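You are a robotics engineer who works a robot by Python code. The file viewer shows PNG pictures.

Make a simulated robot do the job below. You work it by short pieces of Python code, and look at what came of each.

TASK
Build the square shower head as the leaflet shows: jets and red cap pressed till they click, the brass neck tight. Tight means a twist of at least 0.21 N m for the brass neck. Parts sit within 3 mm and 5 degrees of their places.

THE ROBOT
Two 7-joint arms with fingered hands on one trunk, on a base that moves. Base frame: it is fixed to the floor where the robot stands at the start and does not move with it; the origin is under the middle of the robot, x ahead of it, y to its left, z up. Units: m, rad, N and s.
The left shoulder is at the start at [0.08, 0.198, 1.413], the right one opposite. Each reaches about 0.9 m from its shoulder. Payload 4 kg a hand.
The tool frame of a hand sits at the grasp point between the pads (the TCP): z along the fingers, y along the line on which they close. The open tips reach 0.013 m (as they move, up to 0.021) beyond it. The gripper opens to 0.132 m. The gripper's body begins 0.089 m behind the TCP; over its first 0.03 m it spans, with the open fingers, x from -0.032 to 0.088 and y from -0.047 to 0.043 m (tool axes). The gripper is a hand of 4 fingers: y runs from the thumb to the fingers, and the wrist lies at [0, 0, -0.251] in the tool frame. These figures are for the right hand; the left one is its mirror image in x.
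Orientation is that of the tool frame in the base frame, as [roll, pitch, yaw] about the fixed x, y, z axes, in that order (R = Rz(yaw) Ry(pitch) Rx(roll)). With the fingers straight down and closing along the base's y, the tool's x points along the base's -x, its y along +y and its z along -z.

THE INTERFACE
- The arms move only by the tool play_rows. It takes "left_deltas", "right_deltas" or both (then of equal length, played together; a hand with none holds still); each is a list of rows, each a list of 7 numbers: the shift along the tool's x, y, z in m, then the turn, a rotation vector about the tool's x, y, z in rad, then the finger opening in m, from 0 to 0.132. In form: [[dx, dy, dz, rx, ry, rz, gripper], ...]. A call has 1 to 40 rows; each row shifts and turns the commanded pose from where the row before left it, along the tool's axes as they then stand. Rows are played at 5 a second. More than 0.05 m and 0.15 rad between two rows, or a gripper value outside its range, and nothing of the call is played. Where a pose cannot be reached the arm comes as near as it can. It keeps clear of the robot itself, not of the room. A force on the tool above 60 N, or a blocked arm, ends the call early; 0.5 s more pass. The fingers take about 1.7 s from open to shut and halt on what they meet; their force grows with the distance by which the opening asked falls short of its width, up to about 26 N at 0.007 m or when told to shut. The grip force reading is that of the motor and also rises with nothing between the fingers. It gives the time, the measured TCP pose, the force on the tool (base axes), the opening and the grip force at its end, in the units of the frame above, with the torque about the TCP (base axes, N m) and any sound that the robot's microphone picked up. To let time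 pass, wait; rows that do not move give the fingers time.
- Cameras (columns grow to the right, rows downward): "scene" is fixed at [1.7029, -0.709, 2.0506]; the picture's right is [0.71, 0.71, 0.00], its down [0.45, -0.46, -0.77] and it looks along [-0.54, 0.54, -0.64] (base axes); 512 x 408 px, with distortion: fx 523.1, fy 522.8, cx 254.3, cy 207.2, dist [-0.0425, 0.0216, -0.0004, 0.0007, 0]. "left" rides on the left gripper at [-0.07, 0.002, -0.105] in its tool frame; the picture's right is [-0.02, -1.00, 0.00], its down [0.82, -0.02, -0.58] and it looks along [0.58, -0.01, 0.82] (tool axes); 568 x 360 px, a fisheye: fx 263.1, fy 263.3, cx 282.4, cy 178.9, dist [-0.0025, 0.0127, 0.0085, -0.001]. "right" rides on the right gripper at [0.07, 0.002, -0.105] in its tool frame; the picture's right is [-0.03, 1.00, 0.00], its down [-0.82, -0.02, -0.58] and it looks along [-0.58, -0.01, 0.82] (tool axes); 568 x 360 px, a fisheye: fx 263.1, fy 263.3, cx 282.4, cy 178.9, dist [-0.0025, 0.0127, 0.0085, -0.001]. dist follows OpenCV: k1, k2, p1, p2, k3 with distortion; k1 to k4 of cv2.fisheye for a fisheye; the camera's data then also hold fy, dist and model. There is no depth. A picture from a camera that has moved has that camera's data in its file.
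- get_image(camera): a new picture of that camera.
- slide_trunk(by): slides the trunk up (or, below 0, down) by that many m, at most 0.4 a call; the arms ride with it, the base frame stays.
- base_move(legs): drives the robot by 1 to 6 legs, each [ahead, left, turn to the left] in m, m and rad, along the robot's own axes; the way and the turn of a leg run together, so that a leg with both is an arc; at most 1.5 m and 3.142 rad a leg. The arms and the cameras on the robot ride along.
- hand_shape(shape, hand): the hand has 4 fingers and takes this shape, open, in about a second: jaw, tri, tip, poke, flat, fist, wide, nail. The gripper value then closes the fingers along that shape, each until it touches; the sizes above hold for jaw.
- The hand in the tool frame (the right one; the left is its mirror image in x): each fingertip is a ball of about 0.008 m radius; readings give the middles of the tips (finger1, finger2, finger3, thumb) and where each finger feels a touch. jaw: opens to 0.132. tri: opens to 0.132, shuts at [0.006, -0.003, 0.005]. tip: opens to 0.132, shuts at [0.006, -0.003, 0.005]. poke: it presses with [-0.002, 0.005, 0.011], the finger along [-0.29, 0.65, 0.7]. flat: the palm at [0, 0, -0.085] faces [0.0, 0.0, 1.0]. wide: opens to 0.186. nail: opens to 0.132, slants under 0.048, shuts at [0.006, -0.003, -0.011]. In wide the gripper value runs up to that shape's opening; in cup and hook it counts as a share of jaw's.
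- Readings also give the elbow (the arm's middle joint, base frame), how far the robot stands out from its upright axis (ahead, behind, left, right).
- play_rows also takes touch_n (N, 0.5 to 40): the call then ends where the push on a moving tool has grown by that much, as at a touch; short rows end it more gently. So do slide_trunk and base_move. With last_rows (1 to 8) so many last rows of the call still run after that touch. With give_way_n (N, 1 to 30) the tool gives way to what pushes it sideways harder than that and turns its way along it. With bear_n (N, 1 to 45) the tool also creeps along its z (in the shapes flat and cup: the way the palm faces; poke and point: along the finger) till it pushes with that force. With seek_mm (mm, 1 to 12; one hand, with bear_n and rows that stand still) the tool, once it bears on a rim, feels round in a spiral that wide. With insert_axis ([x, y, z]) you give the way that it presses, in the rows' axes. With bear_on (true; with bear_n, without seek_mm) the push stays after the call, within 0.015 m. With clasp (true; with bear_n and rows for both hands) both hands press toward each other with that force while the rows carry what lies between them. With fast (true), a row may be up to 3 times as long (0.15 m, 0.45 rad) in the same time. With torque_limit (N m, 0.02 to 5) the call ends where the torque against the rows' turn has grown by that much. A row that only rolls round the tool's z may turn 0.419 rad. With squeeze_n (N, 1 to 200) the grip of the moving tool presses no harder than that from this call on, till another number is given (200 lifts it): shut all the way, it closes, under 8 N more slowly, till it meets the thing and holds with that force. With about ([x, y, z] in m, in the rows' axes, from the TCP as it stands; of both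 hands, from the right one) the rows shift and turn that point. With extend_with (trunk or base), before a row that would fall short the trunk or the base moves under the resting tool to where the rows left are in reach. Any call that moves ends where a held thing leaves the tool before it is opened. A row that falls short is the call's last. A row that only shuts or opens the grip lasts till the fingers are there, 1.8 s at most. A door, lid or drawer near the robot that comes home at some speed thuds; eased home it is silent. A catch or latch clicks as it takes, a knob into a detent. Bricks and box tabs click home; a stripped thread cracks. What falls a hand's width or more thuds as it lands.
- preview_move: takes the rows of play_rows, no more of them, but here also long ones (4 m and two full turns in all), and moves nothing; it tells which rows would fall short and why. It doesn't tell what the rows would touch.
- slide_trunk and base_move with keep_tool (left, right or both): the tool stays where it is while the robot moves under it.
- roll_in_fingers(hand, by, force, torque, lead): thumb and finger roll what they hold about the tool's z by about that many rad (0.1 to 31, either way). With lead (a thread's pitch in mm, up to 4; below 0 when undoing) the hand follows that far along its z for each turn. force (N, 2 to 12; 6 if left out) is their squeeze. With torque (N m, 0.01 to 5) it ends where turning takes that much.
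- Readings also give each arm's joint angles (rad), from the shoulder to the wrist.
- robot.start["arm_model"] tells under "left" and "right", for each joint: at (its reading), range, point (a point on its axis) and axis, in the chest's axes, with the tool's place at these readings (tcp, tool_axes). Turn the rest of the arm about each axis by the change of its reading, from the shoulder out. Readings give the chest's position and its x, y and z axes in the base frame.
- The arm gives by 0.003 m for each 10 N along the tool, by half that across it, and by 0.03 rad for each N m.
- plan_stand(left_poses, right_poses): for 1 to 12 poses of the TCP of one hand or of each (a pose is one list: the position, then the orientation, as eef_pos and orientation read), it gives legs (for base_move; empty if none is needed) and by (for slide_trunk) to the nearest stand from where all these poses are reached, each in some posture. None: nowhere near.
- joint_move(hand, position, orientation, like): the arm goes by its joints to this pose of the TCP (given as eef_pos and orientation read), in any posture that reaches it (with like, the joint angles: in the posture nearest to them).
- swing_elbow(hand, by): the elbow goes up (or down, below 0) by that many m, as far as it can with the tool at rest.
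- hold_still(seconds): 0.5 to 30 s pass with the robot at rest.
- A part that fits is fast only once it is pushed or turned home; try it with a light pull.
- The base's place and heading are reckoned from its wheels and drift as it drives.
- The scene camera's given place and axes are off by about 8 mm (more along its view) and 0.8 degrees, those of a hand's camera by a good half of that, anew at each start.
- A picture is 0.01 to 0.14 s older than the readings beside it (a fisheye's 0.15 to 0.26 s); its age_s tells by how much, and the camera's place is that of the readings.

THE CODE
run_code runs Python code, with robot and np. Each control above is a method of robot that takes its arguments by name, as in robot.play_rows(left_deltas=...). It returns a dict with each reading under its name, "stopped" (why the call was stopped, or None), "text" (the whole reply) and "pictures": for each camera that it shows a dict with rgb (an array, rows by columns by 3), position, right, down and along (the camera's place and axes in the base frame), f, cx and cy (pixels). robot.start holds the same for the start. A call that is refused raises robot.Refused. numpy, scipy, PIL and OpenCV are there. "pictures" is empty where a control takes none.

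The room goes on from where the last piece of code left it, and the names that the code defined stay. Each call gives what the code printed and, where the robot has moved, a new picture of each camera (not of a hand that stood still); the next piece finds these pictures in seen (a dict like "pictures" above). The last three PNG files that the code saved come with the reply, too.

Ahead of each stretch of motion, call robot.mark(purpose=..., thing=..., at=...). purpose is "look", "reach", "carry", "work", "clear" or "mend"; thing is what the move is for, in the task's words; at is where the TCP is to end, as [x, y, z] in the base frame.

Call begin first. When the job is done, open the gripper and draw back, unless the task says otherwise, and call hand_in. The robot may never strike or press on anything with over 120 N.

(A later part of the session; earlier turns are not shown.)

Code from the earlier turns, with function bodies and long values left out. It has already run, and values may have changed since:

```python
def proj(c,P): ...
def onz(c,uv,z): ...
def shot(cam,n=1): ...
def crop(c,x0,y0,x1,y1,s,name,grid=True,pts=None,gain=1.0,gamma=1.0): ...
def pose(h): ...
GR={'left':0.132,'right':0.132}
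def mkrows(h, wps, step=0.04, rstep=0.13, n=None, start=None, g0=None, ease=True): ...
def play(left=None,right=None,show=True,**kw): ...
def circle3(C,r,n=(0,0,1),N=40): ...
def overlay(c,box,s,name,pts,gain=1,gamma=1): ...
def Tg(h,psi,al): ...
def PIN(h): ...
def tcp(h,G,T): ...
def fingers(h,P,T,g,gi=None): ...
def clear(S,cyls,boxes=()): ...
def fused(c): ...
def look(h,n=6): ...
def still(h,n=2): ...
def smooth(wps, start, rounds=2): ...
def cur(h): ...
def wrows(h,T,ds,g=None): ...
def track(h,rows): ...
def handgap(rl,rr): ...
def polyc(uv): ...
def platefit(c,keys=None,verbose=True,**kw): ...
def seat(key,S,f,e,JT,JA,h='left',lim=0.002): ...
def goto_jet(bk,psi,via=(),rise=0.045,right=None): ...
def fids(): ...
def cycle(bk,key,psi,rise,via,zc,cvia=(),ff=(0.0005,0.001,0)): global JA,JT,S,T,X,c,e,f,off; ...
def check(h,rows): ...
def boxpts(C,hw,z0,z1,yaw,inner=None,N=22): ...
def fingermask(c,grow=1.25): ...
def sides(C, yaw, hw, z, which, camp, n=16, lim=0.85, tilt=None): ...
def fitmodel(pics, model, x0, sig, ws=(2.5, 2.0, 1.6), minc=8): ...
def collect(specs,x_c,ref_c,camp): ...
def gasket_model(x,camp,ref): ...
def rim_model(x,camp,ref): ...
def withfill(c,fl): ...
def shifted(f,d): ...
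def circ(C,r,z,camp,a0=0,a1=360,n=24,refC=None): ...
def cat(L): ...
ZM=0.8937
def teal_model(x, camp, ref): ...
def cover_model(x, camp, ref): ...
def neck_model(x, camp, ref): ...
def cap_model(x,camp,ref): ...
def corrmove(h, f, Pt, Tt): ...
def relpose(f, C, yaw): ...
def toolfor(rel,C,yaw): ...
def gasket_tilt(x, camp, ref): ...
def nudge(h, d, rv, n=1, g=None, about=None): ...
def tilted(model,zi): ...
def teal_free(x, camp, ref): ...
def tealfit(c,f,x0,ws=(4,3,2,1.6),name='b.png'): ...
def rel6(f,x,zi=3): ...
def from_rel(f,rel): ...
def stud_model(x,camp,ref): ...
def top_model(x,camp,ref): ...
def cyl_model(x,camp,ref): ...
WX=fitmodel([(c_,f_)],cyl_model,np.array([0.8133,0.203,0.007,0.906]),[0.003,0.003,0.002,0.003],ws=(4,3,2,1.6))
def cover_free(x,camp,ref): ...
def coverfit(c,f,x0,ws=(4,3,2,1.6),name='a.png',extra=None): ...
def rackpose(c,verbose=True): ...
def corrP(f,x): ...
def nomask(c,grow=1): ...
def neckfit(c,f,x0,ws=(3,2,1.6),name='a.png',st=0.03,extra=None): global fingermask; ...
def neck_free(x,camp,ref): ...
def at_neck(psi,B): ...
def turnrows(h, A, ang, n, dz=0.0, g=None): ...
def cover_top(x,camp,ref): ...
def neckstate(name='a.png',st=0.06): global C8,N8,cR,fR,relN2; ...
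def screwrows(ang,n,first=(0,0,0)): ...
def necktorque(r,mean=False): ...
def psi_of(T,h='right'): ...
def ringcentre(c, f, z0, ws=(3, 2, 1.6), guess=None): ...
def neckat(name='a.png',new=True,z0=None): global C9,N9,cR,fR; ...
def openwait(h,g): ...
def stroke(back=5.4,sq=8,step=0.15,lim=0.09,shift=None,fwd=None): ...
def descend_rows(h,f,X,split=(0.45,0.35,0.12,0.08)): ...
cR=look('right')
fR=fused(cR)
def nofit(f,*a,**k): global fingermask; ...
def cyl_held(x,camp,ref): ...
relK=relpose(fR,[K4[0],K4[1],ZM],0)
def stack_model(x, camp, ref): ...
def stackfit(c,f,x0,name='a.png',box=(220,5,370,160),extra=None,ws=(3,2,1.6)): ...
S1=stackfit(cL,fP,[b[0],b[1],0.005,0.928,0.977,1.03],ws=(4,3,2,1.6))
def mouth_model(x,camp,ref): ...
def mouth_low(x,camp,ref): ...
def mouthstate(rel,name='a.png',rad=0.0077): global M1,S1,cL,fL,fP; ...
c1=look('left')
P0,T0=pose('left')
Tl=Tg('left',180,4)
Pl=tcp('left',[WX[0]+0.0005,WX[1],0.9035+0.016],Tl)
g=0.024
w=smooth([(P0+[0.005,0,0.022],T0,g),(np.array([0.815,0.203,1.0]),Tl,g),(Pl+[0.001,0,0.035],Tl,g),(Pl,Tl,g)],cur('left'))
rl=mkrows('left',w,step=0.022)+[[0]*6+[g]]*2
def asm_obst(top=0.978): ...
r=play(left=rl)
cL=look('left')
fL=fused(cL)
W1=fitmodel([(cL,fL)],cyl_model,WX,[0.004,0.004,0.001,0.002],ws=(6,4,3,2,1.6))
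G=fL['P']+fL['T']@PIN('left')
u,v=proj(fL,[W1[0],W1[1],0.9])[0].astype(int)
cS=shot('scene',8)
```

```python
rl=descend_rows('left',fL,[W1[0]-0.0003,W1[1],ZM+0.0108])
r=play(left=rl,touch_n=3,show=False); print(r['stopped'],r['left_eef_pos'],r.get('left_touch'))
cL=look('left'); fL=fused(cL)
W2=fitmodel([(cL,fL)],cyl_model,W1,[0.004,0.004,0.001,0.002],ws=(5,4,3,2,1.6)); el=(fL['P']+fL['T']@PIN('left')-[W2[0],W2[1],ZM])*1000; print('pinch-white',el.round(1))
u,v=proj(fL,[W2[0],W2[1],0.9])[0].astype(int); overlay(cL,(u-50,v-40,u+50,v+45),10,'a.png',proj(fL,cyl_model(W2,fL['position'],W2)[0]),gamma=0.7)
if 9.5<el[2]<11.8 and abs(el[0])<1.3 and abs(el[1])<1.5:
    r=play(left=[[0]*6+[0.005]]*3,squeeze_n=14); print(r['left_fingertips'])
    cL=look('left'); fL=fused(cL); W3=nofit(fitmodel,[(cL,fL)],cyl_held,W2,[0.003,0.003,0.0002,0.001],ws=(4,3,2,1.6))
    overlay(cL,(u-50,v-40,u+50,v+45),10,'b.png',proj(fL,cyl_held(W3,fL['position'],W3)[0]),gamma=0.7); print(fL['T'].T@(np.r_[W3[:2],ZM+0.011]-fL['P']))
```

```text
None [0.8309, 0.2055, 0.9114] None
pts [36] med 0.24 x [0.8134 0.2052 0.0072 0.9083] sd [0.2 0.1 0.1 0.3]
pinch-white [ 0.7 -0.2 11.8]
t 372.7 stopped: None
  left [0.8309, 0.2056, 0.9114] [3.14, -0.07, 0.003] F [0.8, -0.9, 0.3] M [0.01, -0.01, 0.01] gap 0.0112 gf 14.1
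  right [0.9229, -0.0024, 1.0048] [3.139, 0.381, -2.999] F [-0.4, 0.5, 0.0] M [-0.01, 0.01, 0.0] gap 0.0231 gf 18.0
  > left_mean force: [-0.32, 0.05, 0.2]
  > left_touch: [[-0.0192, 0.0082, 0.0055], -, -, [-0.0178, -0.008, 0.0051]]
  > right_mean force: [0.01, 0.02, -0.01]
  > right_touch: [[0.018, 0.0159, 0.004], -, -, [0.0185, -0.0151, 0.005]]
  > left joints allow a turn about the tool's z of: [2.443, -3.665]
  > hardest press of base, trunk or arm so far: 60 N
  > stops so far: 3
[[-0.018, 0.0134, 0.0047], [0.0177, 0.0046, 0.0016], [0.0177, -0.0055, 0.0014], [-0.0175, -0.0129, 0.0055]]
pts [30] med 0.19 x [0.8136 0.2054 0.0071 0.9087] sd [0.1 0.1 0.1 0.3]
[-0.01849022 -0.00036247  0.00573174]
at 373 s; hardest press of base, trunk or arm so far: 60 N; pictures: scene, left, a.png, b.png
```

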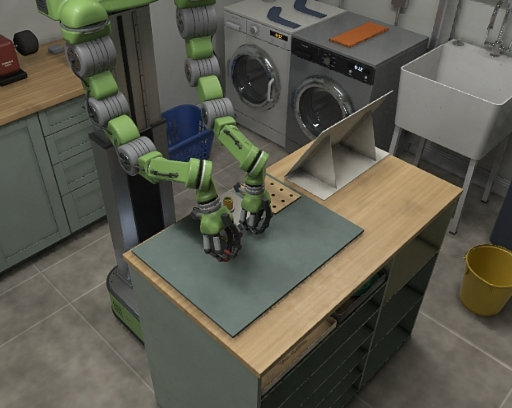

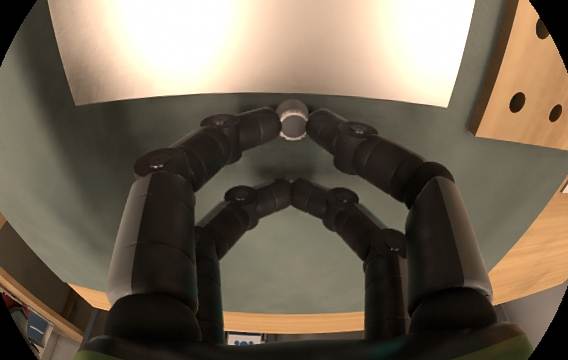

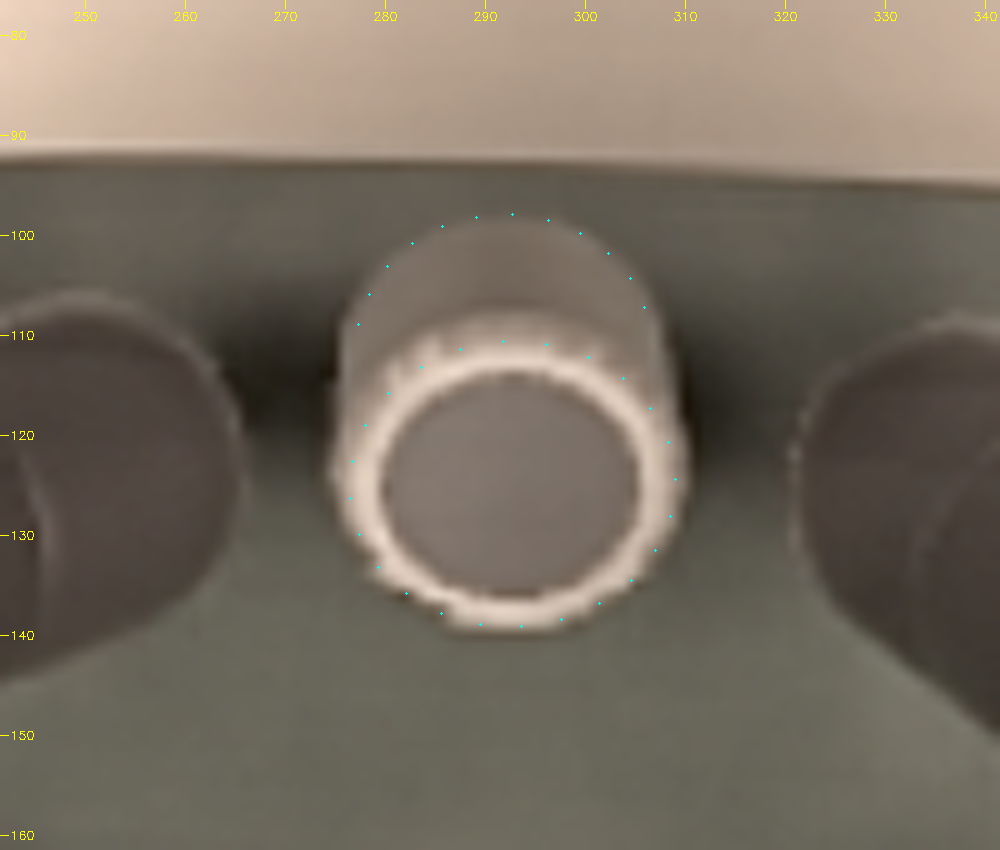

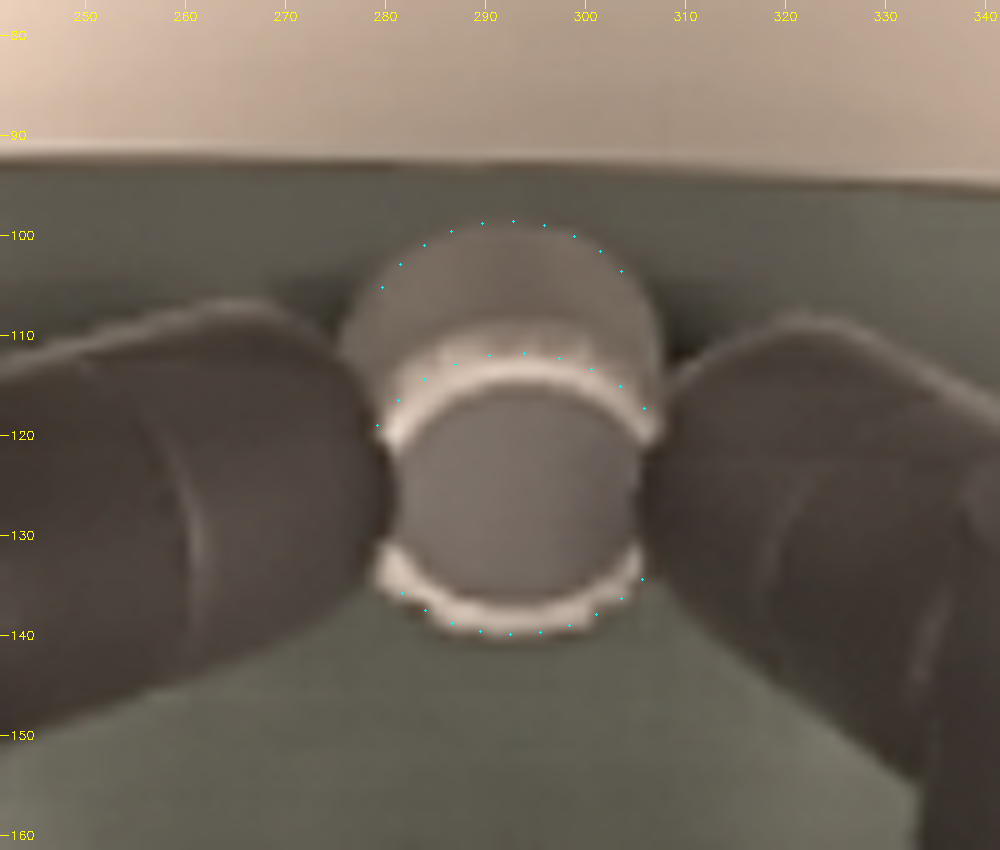

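```python
def foot(x,camp,ref): return circ(x[:2],0.0077,ZM,camp,-65,65,14,ref)
W4=nofit(fitmodel,[(cL,fL)],foot,W3[:2]+[0.0005,0],[0.002,0.002]); relW=relpose(fL,[W4[0],W4[1],ZM],0)
P0,T0=pose('left'); Pe,Te=toolfor(relW,[0.7150,0.1890,0.9845],0); g=0.005
w=smooth([(P0+[0,0,0.055],T0,g),(P0+[-0.035,-0.006,0.108],T0,g),(Pe+[0.004,0.001,0.016],Te,g),(Pe,Te,g)],(P0+[0,0,0.008],T0,g))
rl=wrows('left',T0,[(0,0,0.008)],g)+mkrows('left',w,step=0.022,start=(P0+[0,0,0.008],T0),g0=g)+[[0]*6+[g]]*2
print(handgap(rl,still('right',len(rl)))); print([np.round(p+t@relW[0],3).tolist() for p,t,_ in track('left',rl)])
print([round(clear(fingers('left',p,t,0.013,-0.004),*asm_obst())[0]*1000) for p,t,g_ in track('left',rl)])
assert check('left',rl)
robot.mark(purpose='carry',thing='white insert',at=Pe.tolist())
r=play(left=rl)
e=mouthstate(relW)
```

```text
pts [14] med 0.16 x [0.8143 0.2053] sd [0.1 0.1]
[0.1  0.1  0.1  0.1  0.1  0.1  0.1  0.11 0.11 0.11 0.11 0.11]
[[0.813, 0.206, 0.901], [0.813, 0.206, 0.912], [0.811, 0.205, 0.934], [0.806, 0.204, 0.955], [0.796, 0.203, 0.974], [0.781, 0.2, 0.989], [0.761, 0.197, 0.998], [0.74, 0.194, 1.0], [0.72, 0.19, 0.993], [0.715, 0.189, 0.984], [0.715, 0.189, 0.984], [0.715, 0.189, 0.984]]
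[12, 14, 19, 33, 50, 48, 37, 28, 19, 10, 10, 10]
12 rows; every row is in reach | q end [-0.5  -0.23  1.08  1.12  0.91 -2.45 -0.12] nearest link point [0.058 0.207] max|q6| 2.48 err 0.0000
t 375.3 stopped: None
  left [0.7316, 0.1903, 1.0038] [3.14, -0.07, 0.003] F [0.2, -0.5, 0.0] M [-0.01, 0.01, -0.02] gap 0.0111 gf 14.2
  right [0.9231, -0.0024, 1.0047] [3.139, 0.381, -2.999] F [0.5, 0.0, 0.0] M [0.01, 0.02, -0.02] gap 0.0228 gf 17.7
  > left_mean force: [0.13, 0.09, -0.21]
  > left_touch: [[-0.0191, 0.0083, 0.005], -, -, [-0.0181, -0.0082, 0.0049]]
  > right_mean force: [-0.21, 0.29, -0.23]
  > right_touch: [[0.0186, 0.0163, 0.0041], -, -, [0.0181, -0.0146, 0.0038]]
  > left joints allow a turn about the tool's z of: [3.142, -3.316]
  > hardest press of base, trunk or arm so far: 60 N
  > stops so far: 3
pts [111] med 0.27 x [0.7138 0.1879 0.0038 0.9288 0.9773 1.0123] sd [0.1 0.1 2.8 0.2 0.5 7.7]
bottom - mouth [-1.3  1.   9.1] axis [0.001 0.002 1.   ]
at 375 s; hardest press of base, trunk or arm so far: 60 N; pictures: scene, left, a.png
```

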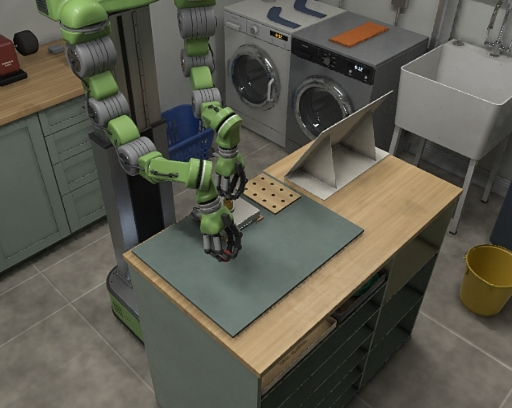

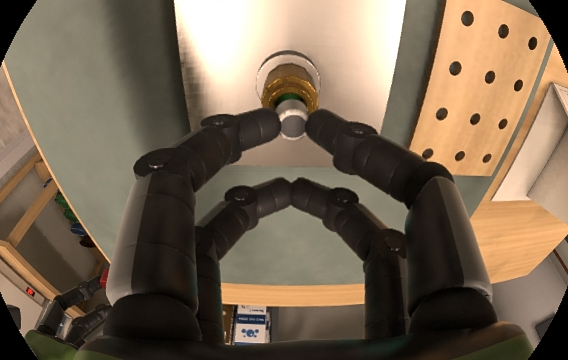

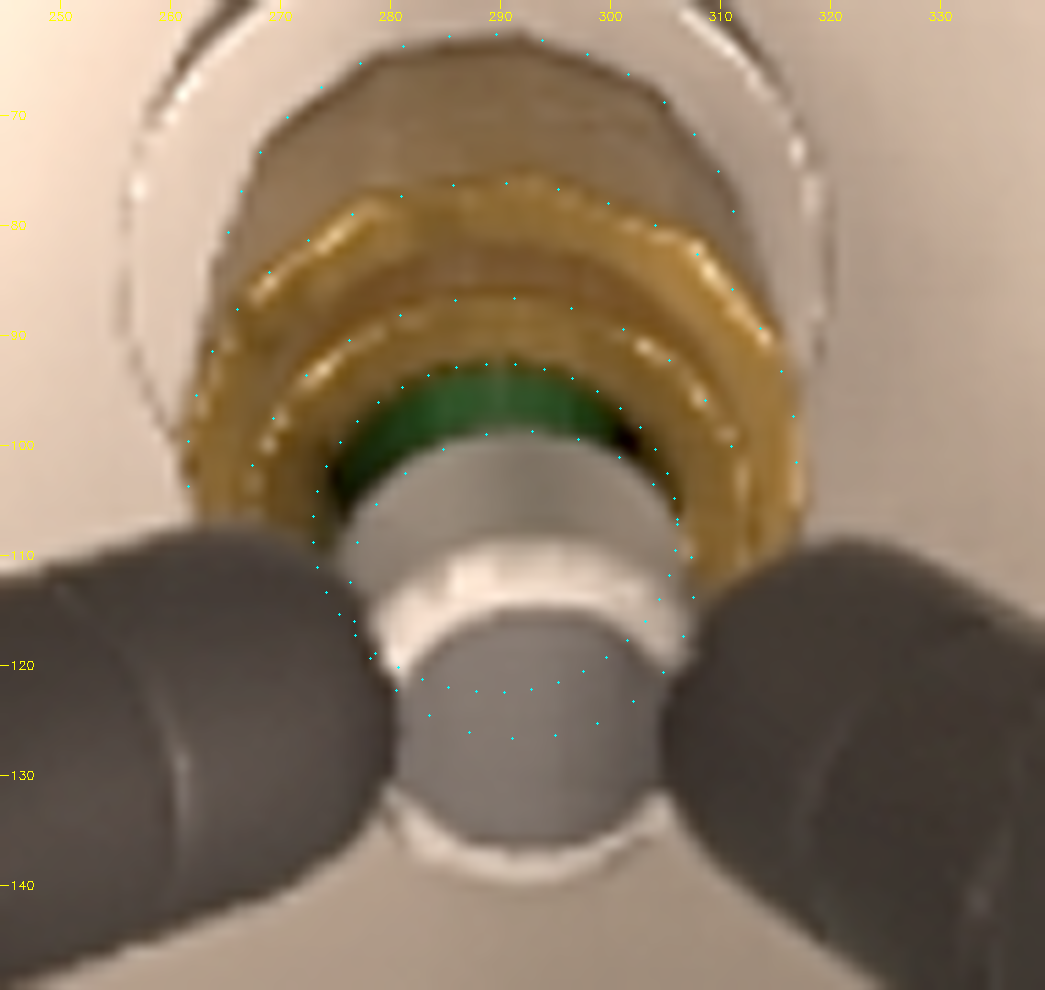

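```python
P,T=pose('left'); robot.mark(purpose='carry',thing='white insert',at=(P+[0.001,-0.001,-0.012]).tolist())
r=play(left=wrows('left',T,[(0.0011,-0.001,-0.003),(0,0,-0.003)]+[(0,0,-0.0015)]*2+[(0,0,-0.001)]*5)+still('left',1),touch_n=2.5)
e=mouthstate(relW)
```

```text
t 377.1 stopped: stopped in row 7 (left hand): the force on the tool changed by as much as was asked; the commanded pose now lies on the row's line, as far along as the tool got
  left [0.7337, 0.1881, 0.9951] [3.14, -0.07, 0.003] F [0.6, 0.6, -0.2] M [-0.03, 0.02, -0.01] gap 0.0111 gf 14.9
  right [0.923, -0.0024, 1.0048] [3.139, 0.381, -2.999] F [-0.1, -0.4, -0.1] M [0.02, 0.01, 0.01] gap 0.0228 gf 17.9
  > left_touch: [[-0.019, 0.0079, 0.005], -, -, [-0.0179, -0.0084, 0.0048]]
  > right_touch: [[0.0179, 0.0157, 0.0037], -, -, [0.0179, -0.0146, 0.0044]]
  > left joints allow a turn about the tool's z of: [3.142, -3.316]
  > hardest press of base, trunk or arm so far: 60 N
  > stops so far: 3
  > stopped in row 7 (left hand): the force on the tool changed by as much as was asked; the commanded pose now lies on the row's line, as far along as the tool got
pts [107] med 0.27 x [0.7137 0.1879 0.0019 0.9287 0.9771 1.0082] sd [0.1 0.1 2.7 0.2 0.4 6.8]
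bottom - mouth [ 0.8 -0.9  0. ] axis [0.002 0.003 1.   ]
at 377 s; hardest press of base, trunk or arm so far: 60 N; pictures: scene, left, a.png
```

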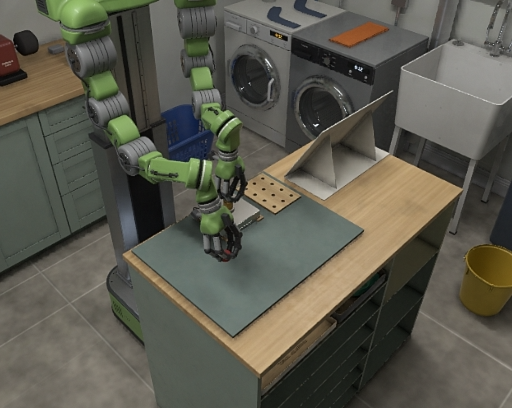

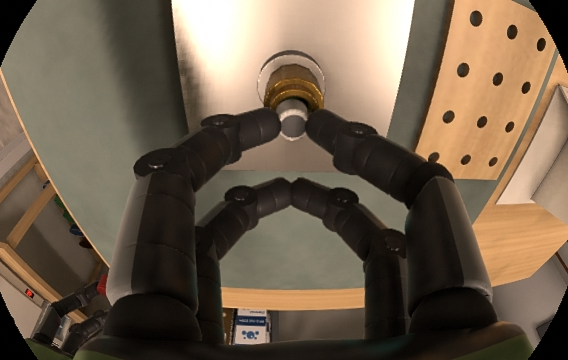

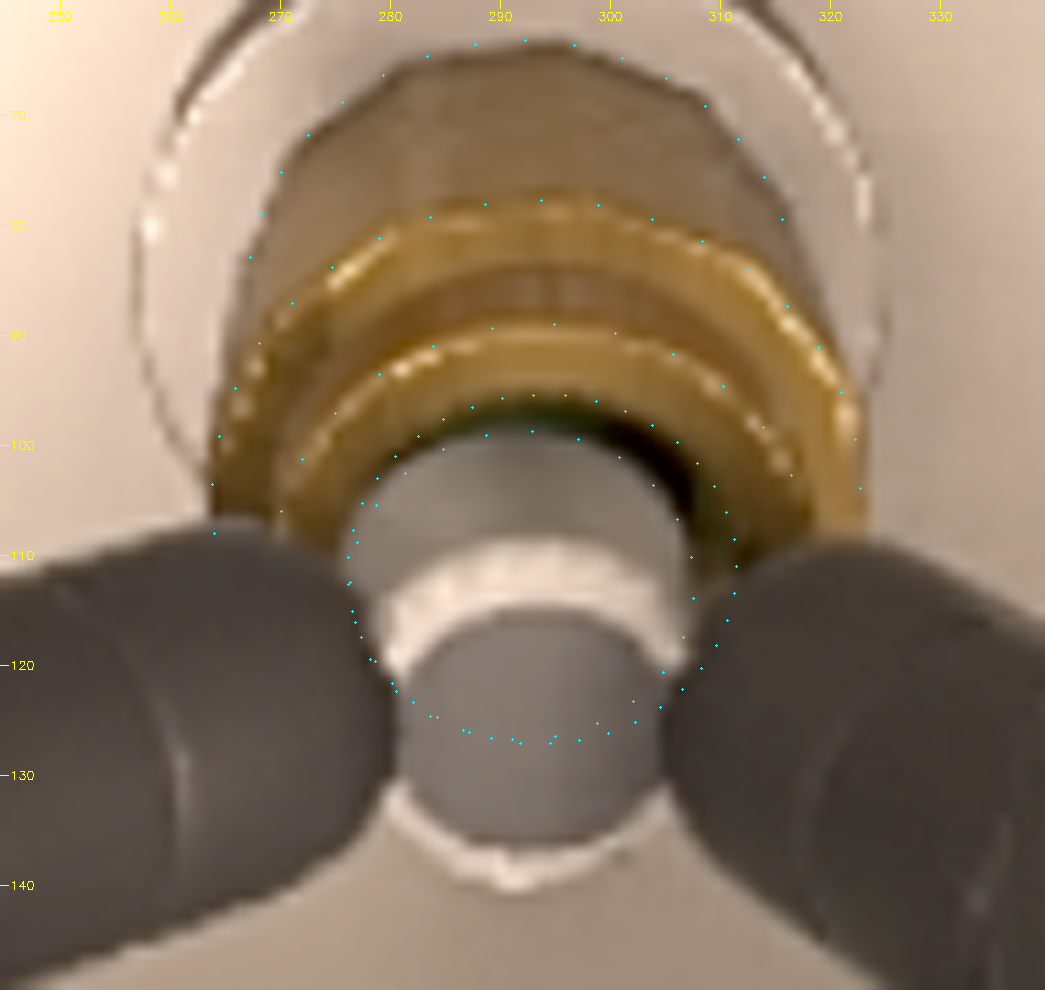

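```python
P,T=pose('left')
r=play(left=wrows('left',T,[(-0.0006,0.0008,0.0),(0,0,0)]+[(0,0,-0.001)]*5)+still('left',1),touch_n=3)
e=mouthstate(relW)
```

```text
t 378.9 stopped: None
  left [0.733, 0.1893, 0.9909] [3.14, -0.07, 0.003] F [0.4, 1.6, 2.3] M [0.0, 0.05, 0.0] gap 0.0111 gf 13.9
  right [0.9229, -0.0022, 1.0049] [3.139, 0.381, -2.999] F [0.0, -0.1, 0.6] M [0.0, 0.0, -0.01] gap 0.0228 gf 18.2
  > left_touch: [[-0.0201, 0.0092, 0.0058], -, -, [-0.0189, -0.0078, 0.0046]]
  > right_touch: [[0.0175, 0.0159, 0.0038], -, -, [0.0179, -0.0149, 0.0052]]
  > left joints allow a turn about the tool's z of: [3.142, -3.316]
  > hardest press of base, trunk or arm so far: 60 N
  > stops so far: 3
pts [98] med 0.27 x [0.7138 0.1879 0.0021 0.9285 0.9766 1.0017] sd [0.1 0.1 2.8 0.2 0.4 8.6]
bottom - mouth [ 0.2  0.2 -3.1] axis [0.    0.002 1.   ]
at 379 s; hardest press of base, trunk or arm so far: 60 N; pictures: scene, left, a.png
```

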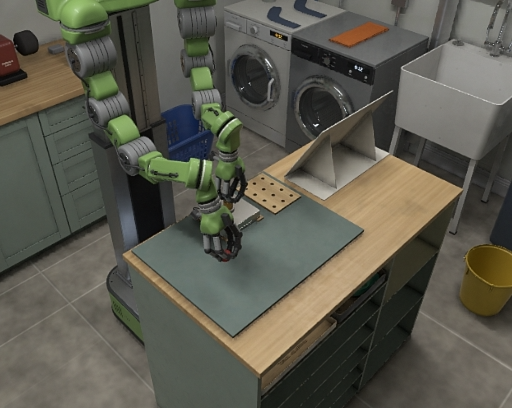

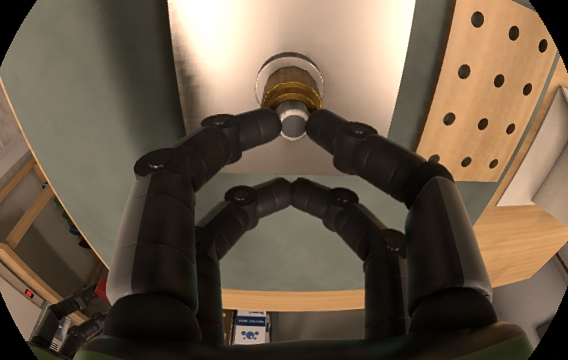

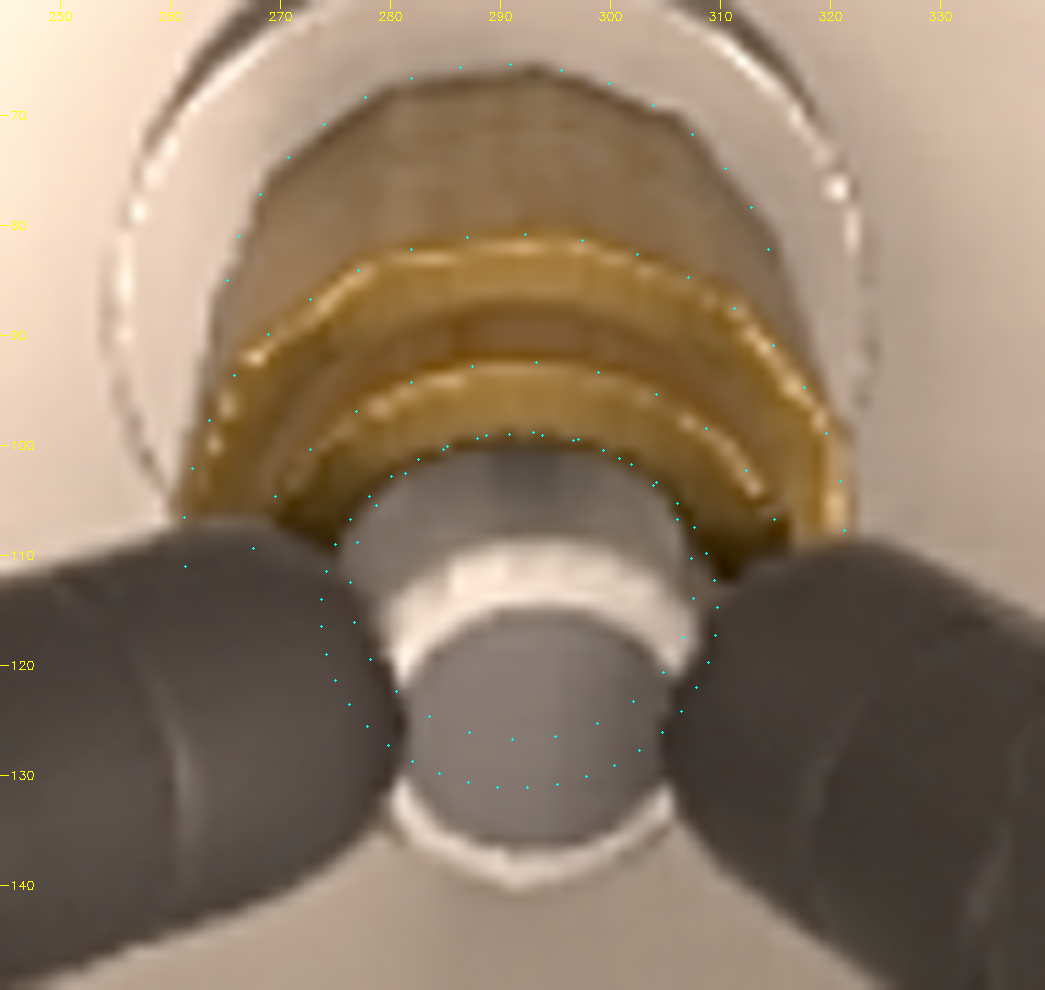

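```python
robot.mark(purpose='clear',thing='white insert',at=pose('left')[0].tolist())
r=play(left=[[0]*6+[0.026]]*4)
cL=look('left'); fL=fused(cL); fP=rackpose(cL,False); S1=stackfit(cL,fP,S1,name=None)
def disc(x,camp,ref): return circ(x[:2],x[3],x[2],camp,0,360,28,ref)
c0=onz(fP,[(292.5,120)],0.984)[0]
D1=nofit(fitmodel,[(cL,fP)],disc,np.array([S1[0],S1[1]+0.0005,0.9835,0.0057]),[0.0005,0.0008,0.004,0.0005],ws=(3,2,1.6)); print('white top over neck top',round((D1[2]-S1[4])*1000,1))
overlay(cL,(245,60,340,150),11,'a.png',proj(fP,disc(D1,fP['position'],D1)[0]),gamma=0.7)
```

```text
t 380.8 stopped: None
  left [0.7331, 0.19, 0.9886] [3.14, -0.07, 0.003] F [-0.6, -0.3, 0.3] M [0.01, 0.01, -0.02] gap 0.0258 gf 0.0
  right [0.9229, -0.0024, 1.0048] [3.139, 0.381, -2.999] F [-0.3, -1.0, 0.5] M [0.04, -0.01, 0.03] gap 0.0228 gf 17.9
  > left_mean force: [0.24, 0.44, 0.93]
  > right_mean force: [-0.02, -0.02, 0.04]
  > right_touch: [[0.0188, 0.0157, 0.0039], -, -, [0.0179, -0.0148, 0.0054]]
  > left joints allow a turn about the tool's z of: [3.142, -3.316]
  > hardest press of base, trunk or arm so far: 60 N
  > stops so far: 3
pts [117] med 0.27 x [0.7137 0.1879 0.0016 0.9287 0.9762 0.9914] sd [0.1 0.1 2.6 0.2 0.3 5.6]
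pts [28] med 0.06 x [0.7137 0.1878 0.9832 0.0058] sd [0.5 0.1 0.9 0.1]
white top over neck top 7.0
at 381 s; hardest press of base, trunk or arm so far: 60 N; pictures: scene, left, a.png
```

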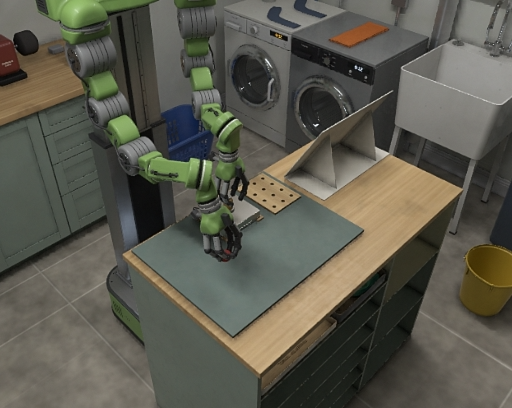

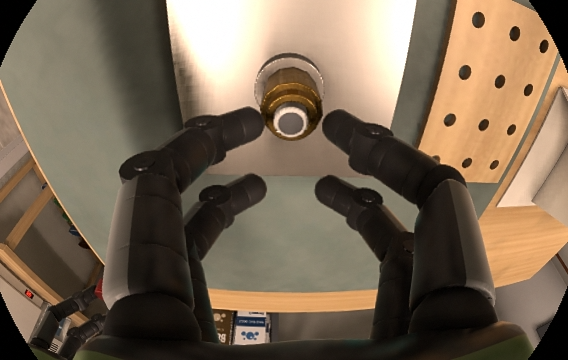

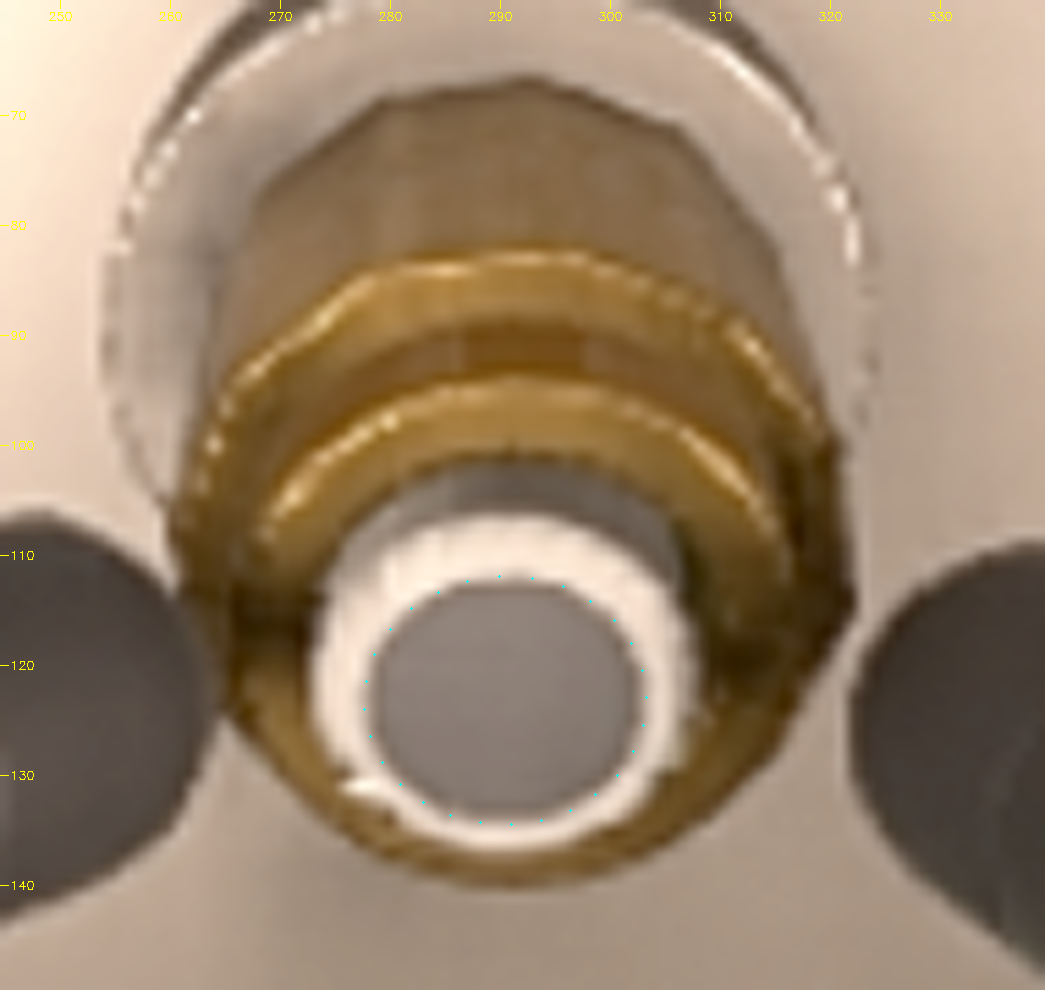

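```python
P0,T0=pose('left'); Pl=np.array([0.76,0.37,1.05]); Tl=Tg('left',180,8)
s0=(P0+[0,0,0.028],T0); w=smooth([(P0+[0,0.02,0.05],T0,0.04),(Pl,Tl,0.06)],(*s0,0.03))
rl=wrows('left',T0,[(0,0,0.01),(0,0,0.018)],0.03)+mkrows('left',w,step=0.035,start=s0,g0=0.03)
g=0.014; Pe,Te=toolfor(relK,[0.7145,0.1888,0.992],np.radians(15))
w=smooth([(Pe+[0.07,-0.07,0.025],Te,g),(Pe+[0.004,-0.004,0.016],Te,g),(Pe,Te,g)],cur('right'))
rr=[[0]*6+[g]]*3+mkrows('right',w,step=0.03)+[[0]*6+[g]]*2; rl+=[[0]*6+[0.06]]*(len(rr)-len(rl))
print(handgap(rl,rr)); print([np.round(p+t@relK[0],3).tolist() for p,t,_ in track('right',rr)])
assert check('left',rl) and check('right',rr)
robot.mark(purpose='carry',thing='red cap (the left hand draws back)',at=Pe.tolist())
r=play(left=rl,right=rr)
cR=look('right'); fR=fused(cR); print(fR['P']); crop(cR,210,5,360,175,6,'a.png',gamma=0.7)
```

```text
[0.11 0.11 0.12 0.14 0.14 0.14 0.14 0.15 0.14 0.12 0.1  0.08 0.06 0.06
 0.06 0.06]
[[0.909, -0.005, 0.983], [0.909, -0.005, 0.983], [0.909, -0.005, 0.983], [0.899, 0.005, 0.985], [0.879, 0.025, 0.991], [0.859, 0.044, 0.996], [0.84, 0.064, 1.002], [0.82, 0.084, 1.007], [0.8, 0.103, 1.012], [0.78, 0.123, 1.014], [0.76, 0.143, 1.014], [0.74, 0.164, 1.011], [0.721, 0.183, 1.002], [0.714, 0.189, 0.992], [0.714, 0.189, 0.992], [0.714, 0.189, 0.992]]
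16 rows; every row is in reach | q end [-0.04 -0.35  1.17  1.31  1.08 -2.63 -0.44] nearest link point [0.02 0.2 ] max|q6| 2.63 err 0.0000
16 rows; right hand would fall short: row 11, 12, 13, 14 (row 11: the arm would meet the other arm; short by 0.028 m and 0.0 rad; no clear posture reaches the last pose from here; it does with the base 0.1 m ahead and 0.0 to the left; it does with the tool turned by [0.244, 0.052, 0.105] rad about the base axes; with extend_with the robot looks for a place from which the rows are in reach) | q end [-0.57 -0.26  0.67  1.73  2.23  2.22  1.07] nearest link point [0.053 0.206] max|q6| 2.28 err 0.0000
Traceback (most recent call last):
  File "code187", line 9, in <module>
    assert check('left',rl) and check('right',rr)
           ^^^^^^^^^^^^^^^^^^^^^^^^^^^^^^^^^^^^^^
AssertionError
at 381 s; hardest press of base, trunk or arm so far: 60 N; pictures: scene
```

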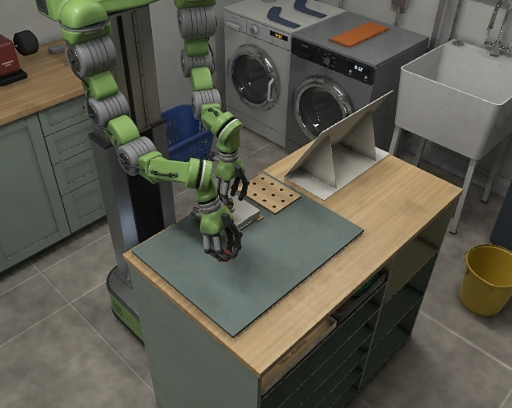

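```python
Pl=np.array([0.83,0.385,1.05])
w=smooth([(P0+[0.01,0.02,0.05],T0,0.04),(Pl,Tl,0.06)],(*s0,0.03))
rl=wrows('left',T0,[(0,0,0.01),(0,0,0.018)],0.03)+mkrows('left',w,step=0.035,start=s0,g0=0.03); rl+=[[0]*6+[0.06]]*(len(rr)-len(rl))
print(handgap(rl,rr)); t=robot.preview_move(left_deltas=rl,right_deltas=rr)['text']; print(t[:200])
assert 'every row is in reach' in t and check('left',rl)
robot.mark(purpose='carry',thing='red cap (the left hand draws back)',at=Pe.tolist())
r=play(left=rl,right=rr)
cR=look('right'); fR=fused(cR); print(fR['P']); crop(cR,210,5,360,175,6,'a.png',gamma=0.7)
```

```text
[0.11 0.11 0.12 0.13 0.13 0.12 0.13 0.13 0.14 0.14 0.12 0.11 0.11 0.11
 0.11 0.11]
every row is in reach
left fingertips at the last pose, as now bent (base frame): [[0.812, 0.364, 1.043], [0.848, 0.365, 1.049], [0.848, 0.406, 1.048], [0.813, 0.406, 1.043]]
right fingertips at the l
16 rows; every row is in reach | q end [-0.   -0.03  0.99  1.12  1.01 -2.53 -0.56] nearest link point [0.052 0.202] max|q6| 2.59 err 0.0000
t 384.6 stopped: None
  left [0.829, 0.3837, 1.0515] [3.141, -0.136, -0.002] F [0.2, -0.6, -0.6] M [0.0, 0.0, -0.01] gap 0.0595 gf 0.0
  right [0.7283, 0.1925, 1.0155] [3.138, 0.381, -2.911] F [-0.5, 0.0, -1.1] M [-0.01, 0.0, 0.01] gap 0.0228 gf 17.6
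  > left_mean force: [0.04, -0.29, -0.11]
  > right_mean force: [-0.29, -0.19, -0.26]
  > right_touch: [[0.0176, 0.0162, 0.0041], -, -, [0.0188, -0.0155, 0.0051]]
  > left joints allow a turn about the tool's z of: [2.618, -3.84]
  > right joints allow a turn about the tool's z of: [1.92, -4.363]
  > hardest press of base, trunk or arm so far: 60 N
  > stops so far: 3
[0.72807322 0.19319087 1.01453545]
at 385 s; hardest press of base, trunk or arm so far: 60 N; pictures: scene, right, left, a.png
```

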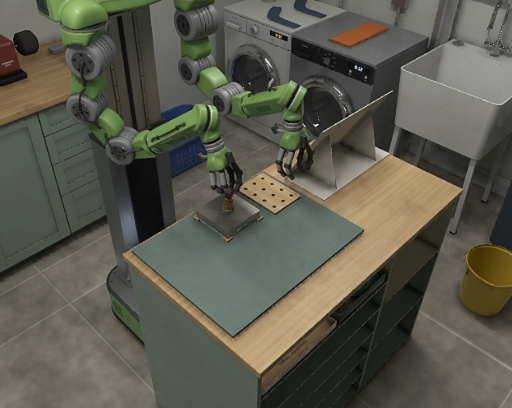

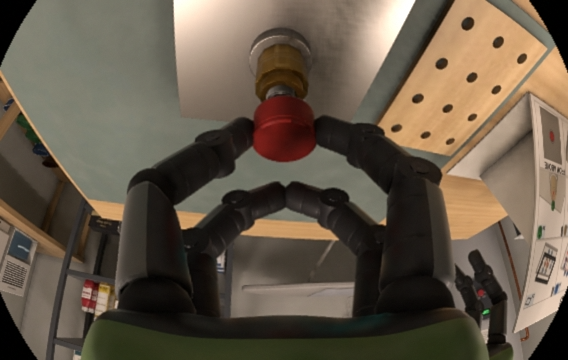

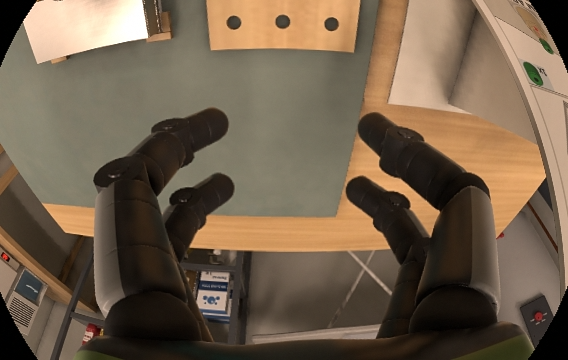

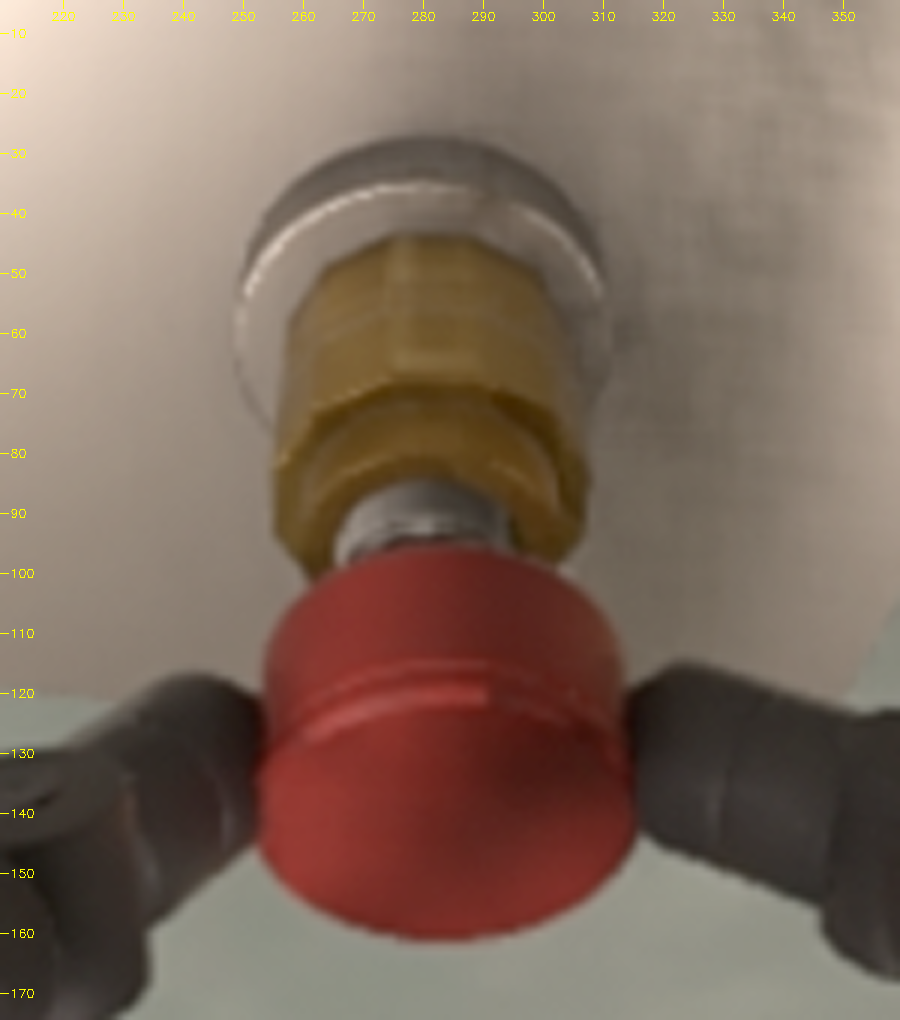

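```python
def stack_model(x,camp,ref):
    k=x[5]; sp=lambda y:[(0.075,y[3],'all')]
    return cat([collect((sp(x),sp(ref)),x[:3],ref[:3],camp),circ(x[:2],0.021,x[3]+0.0118,camp,-100,100,24,ref),circ(x[:2],0.021,x[3],camp,-55,55,12,ref),
      circ(x[:2],0.0151*k,x[4]-0.0074*k,camp,-85,85,16,ref),circ(x[:2],0.0151*k,x[4]-0.0361*k,camp,-70,70,14,ref)])
def capstate(name='a.png'):
    global cR,fR,fP,S2
    cR=look('right'); fR=fused(cR); fP=rackpose(cR,False)
    S2=stackfit(cR,fP,S2,name=None,ws=(4,3,2,1.6))
    B=fP['P']+fP['T']@relK[0]; ax=fP['T']@relK[1][:,2]; e=B-np.array([S2[0],S2[1]+0.0005,0.977]); print('cap bottom - neck top',(e*1000).round(1),'axis',ax.round(3),'cover z',round(S2[3],4))
    overlay(cR,(220,15,350,175),6,name,proj(fP,np.vstack([stack_model(S2,fP['position'],S2)[0],circle3(B,0.0158,ax),circle3(B+ax*0.0168,0.0158,ax)])),gamma=0.7); return e
S2=np.array([0.7137,0.1879,0.002,0.9286,0.977,1.005]); e=capstate()
```

```text
pts [90] med 0.15 x [0.7136 0.1881 0.0012 0.9282 0.9775 1.0144] sd [0.1 0.1 2.5 0.2 0.5 8.2]
cap bottom - neck top [ 1.   1.1 16.3] axis [-0.002 -0.     1.   ] cover z 0.9282
at 385 s; hardest press of base, trunk or arm so far: 60 N; pictures: a.png
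```

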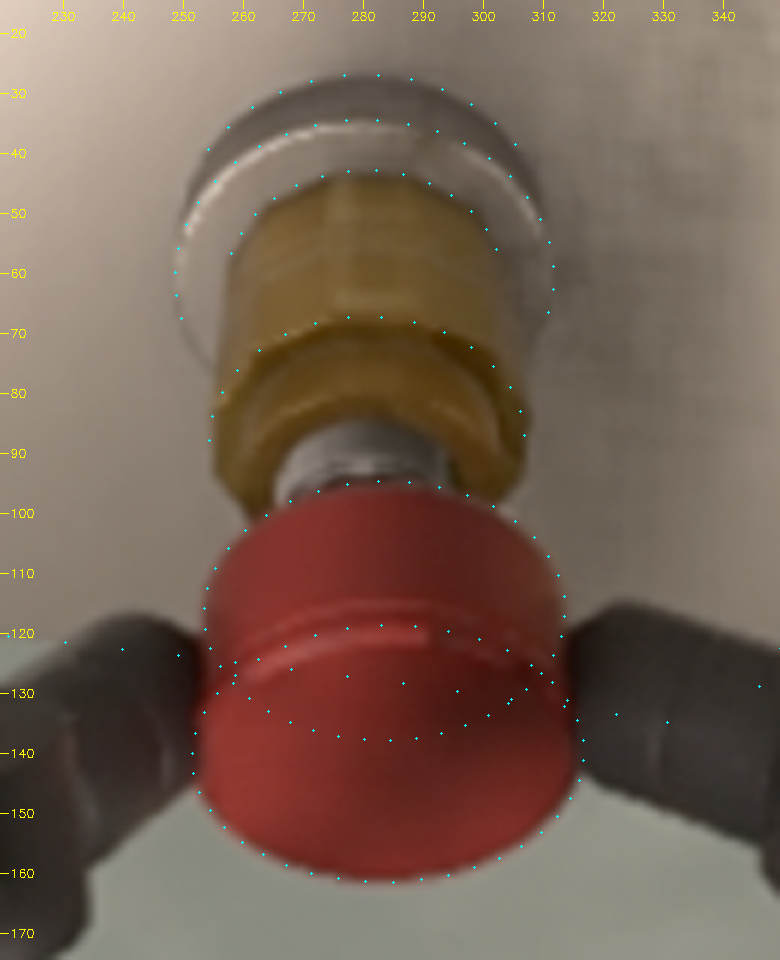

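```python
P,T=pose('right'); robot.mark(purpose='carry',thing='red cap',at=(P+[-0.001,-0.001,-0.014]).tolist())
r=play(right=wrows('right',T,[(-0.0009,-0.001,-0.005),(0,0,-0.004),(0,0,-0.003),(0,0,-0.002)])+still('right',2),touch_n=3)
e=capstate()
```

```text
t 386.0 stopped: None
  left [0.8289, 0.3837, 1.0514] [3.141, -0.136, -0.002] F [0.5, -0.2, 0.7] M [-0.01, 0.0, -0.02] gap 0.0595 gf 0.0
  right [0.7273, 0.1926, 1.0012] [3.138, 0.381, -2.911] F [0.8, -0.6, 0.3] M [0.01, 0.03, -0.02] gap 0.0228 gf 18.3
  > left_mean force: [0.19, 0.24, -0.15]
  > right_mean force: [0.25, -0.08, 0.07]
  > right_touch: [[0.018, 0.0162, 0.0045], -, -, [0.0176, -0.0151, 0.0054]]
  > right joints allow a turn about the tool's z of: [1.92, -4.363]
  > hardest press of base, trunk or arm so far: 60 N
  > stops so far: 3
pts [84] med 0.18 x [7.1360e-01 1.8800e-01 5.0000e-04 9.2840e-01 9.7840e-01 1.0316e+00] sd [0.1 0.1 2.7 0.2 0.4 6.7]
cap bottom - neck top [0.2 0.6 1.9] axis [-0.002  0.     1.   ] cover z 0.9284
at 386 s; hardest press of base, trunk or arm so far: 60 N; pictures: scene, right, a.png
```

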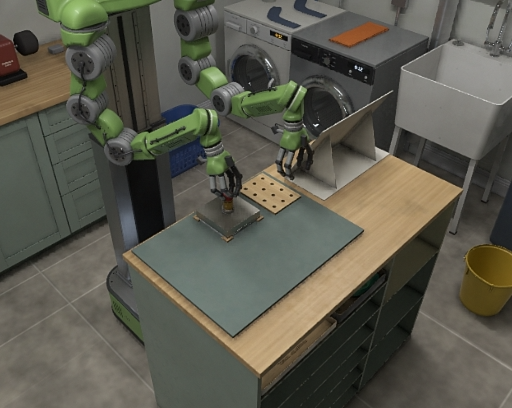

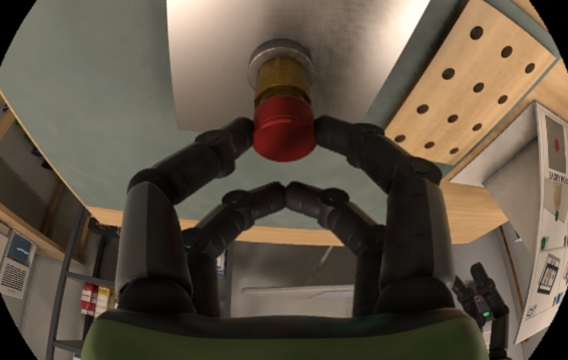

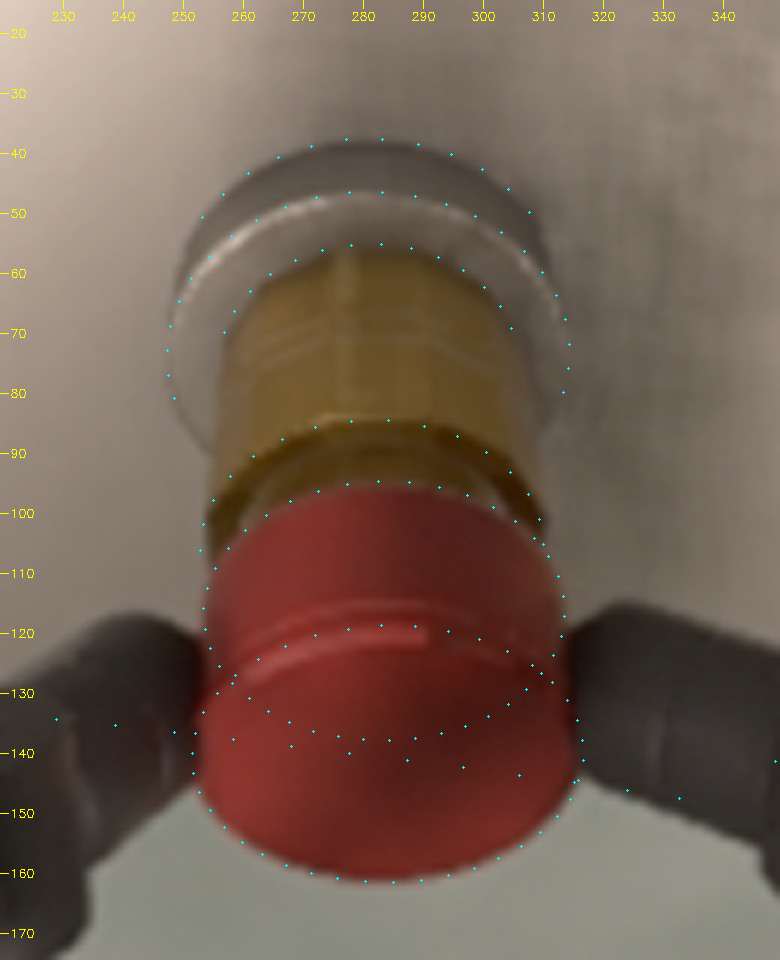

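```python
print(GR, pose('right'))
look('right')
capstate()
```

```text
{'left': 0.06, 'right': 0.014} (array([0.7273, 0.1926, 1.0012]), array([[-0.90372236, -0.22985362,  0.36118307],
       [-0.21216563,  0.9732195 ,  0.08848477],
       [-0.37184895,  0.00333503, -0.92828726]]))
pts [85] med 0.19 x [7.136e-01 1.880e-01 2.000e-04 9.283e-01 9.784e-01 1.032e+00] sd [0.1 0.1 2.7 0.2 0.4 6.9]
cap bottom - neck top [0.2 0.6 1.9] axis [-0.002  0.     1.   ] cover z 0.9283
at 386 s; hardest press of base, trunk or arm so far: 60 N; pictures: a.png
```

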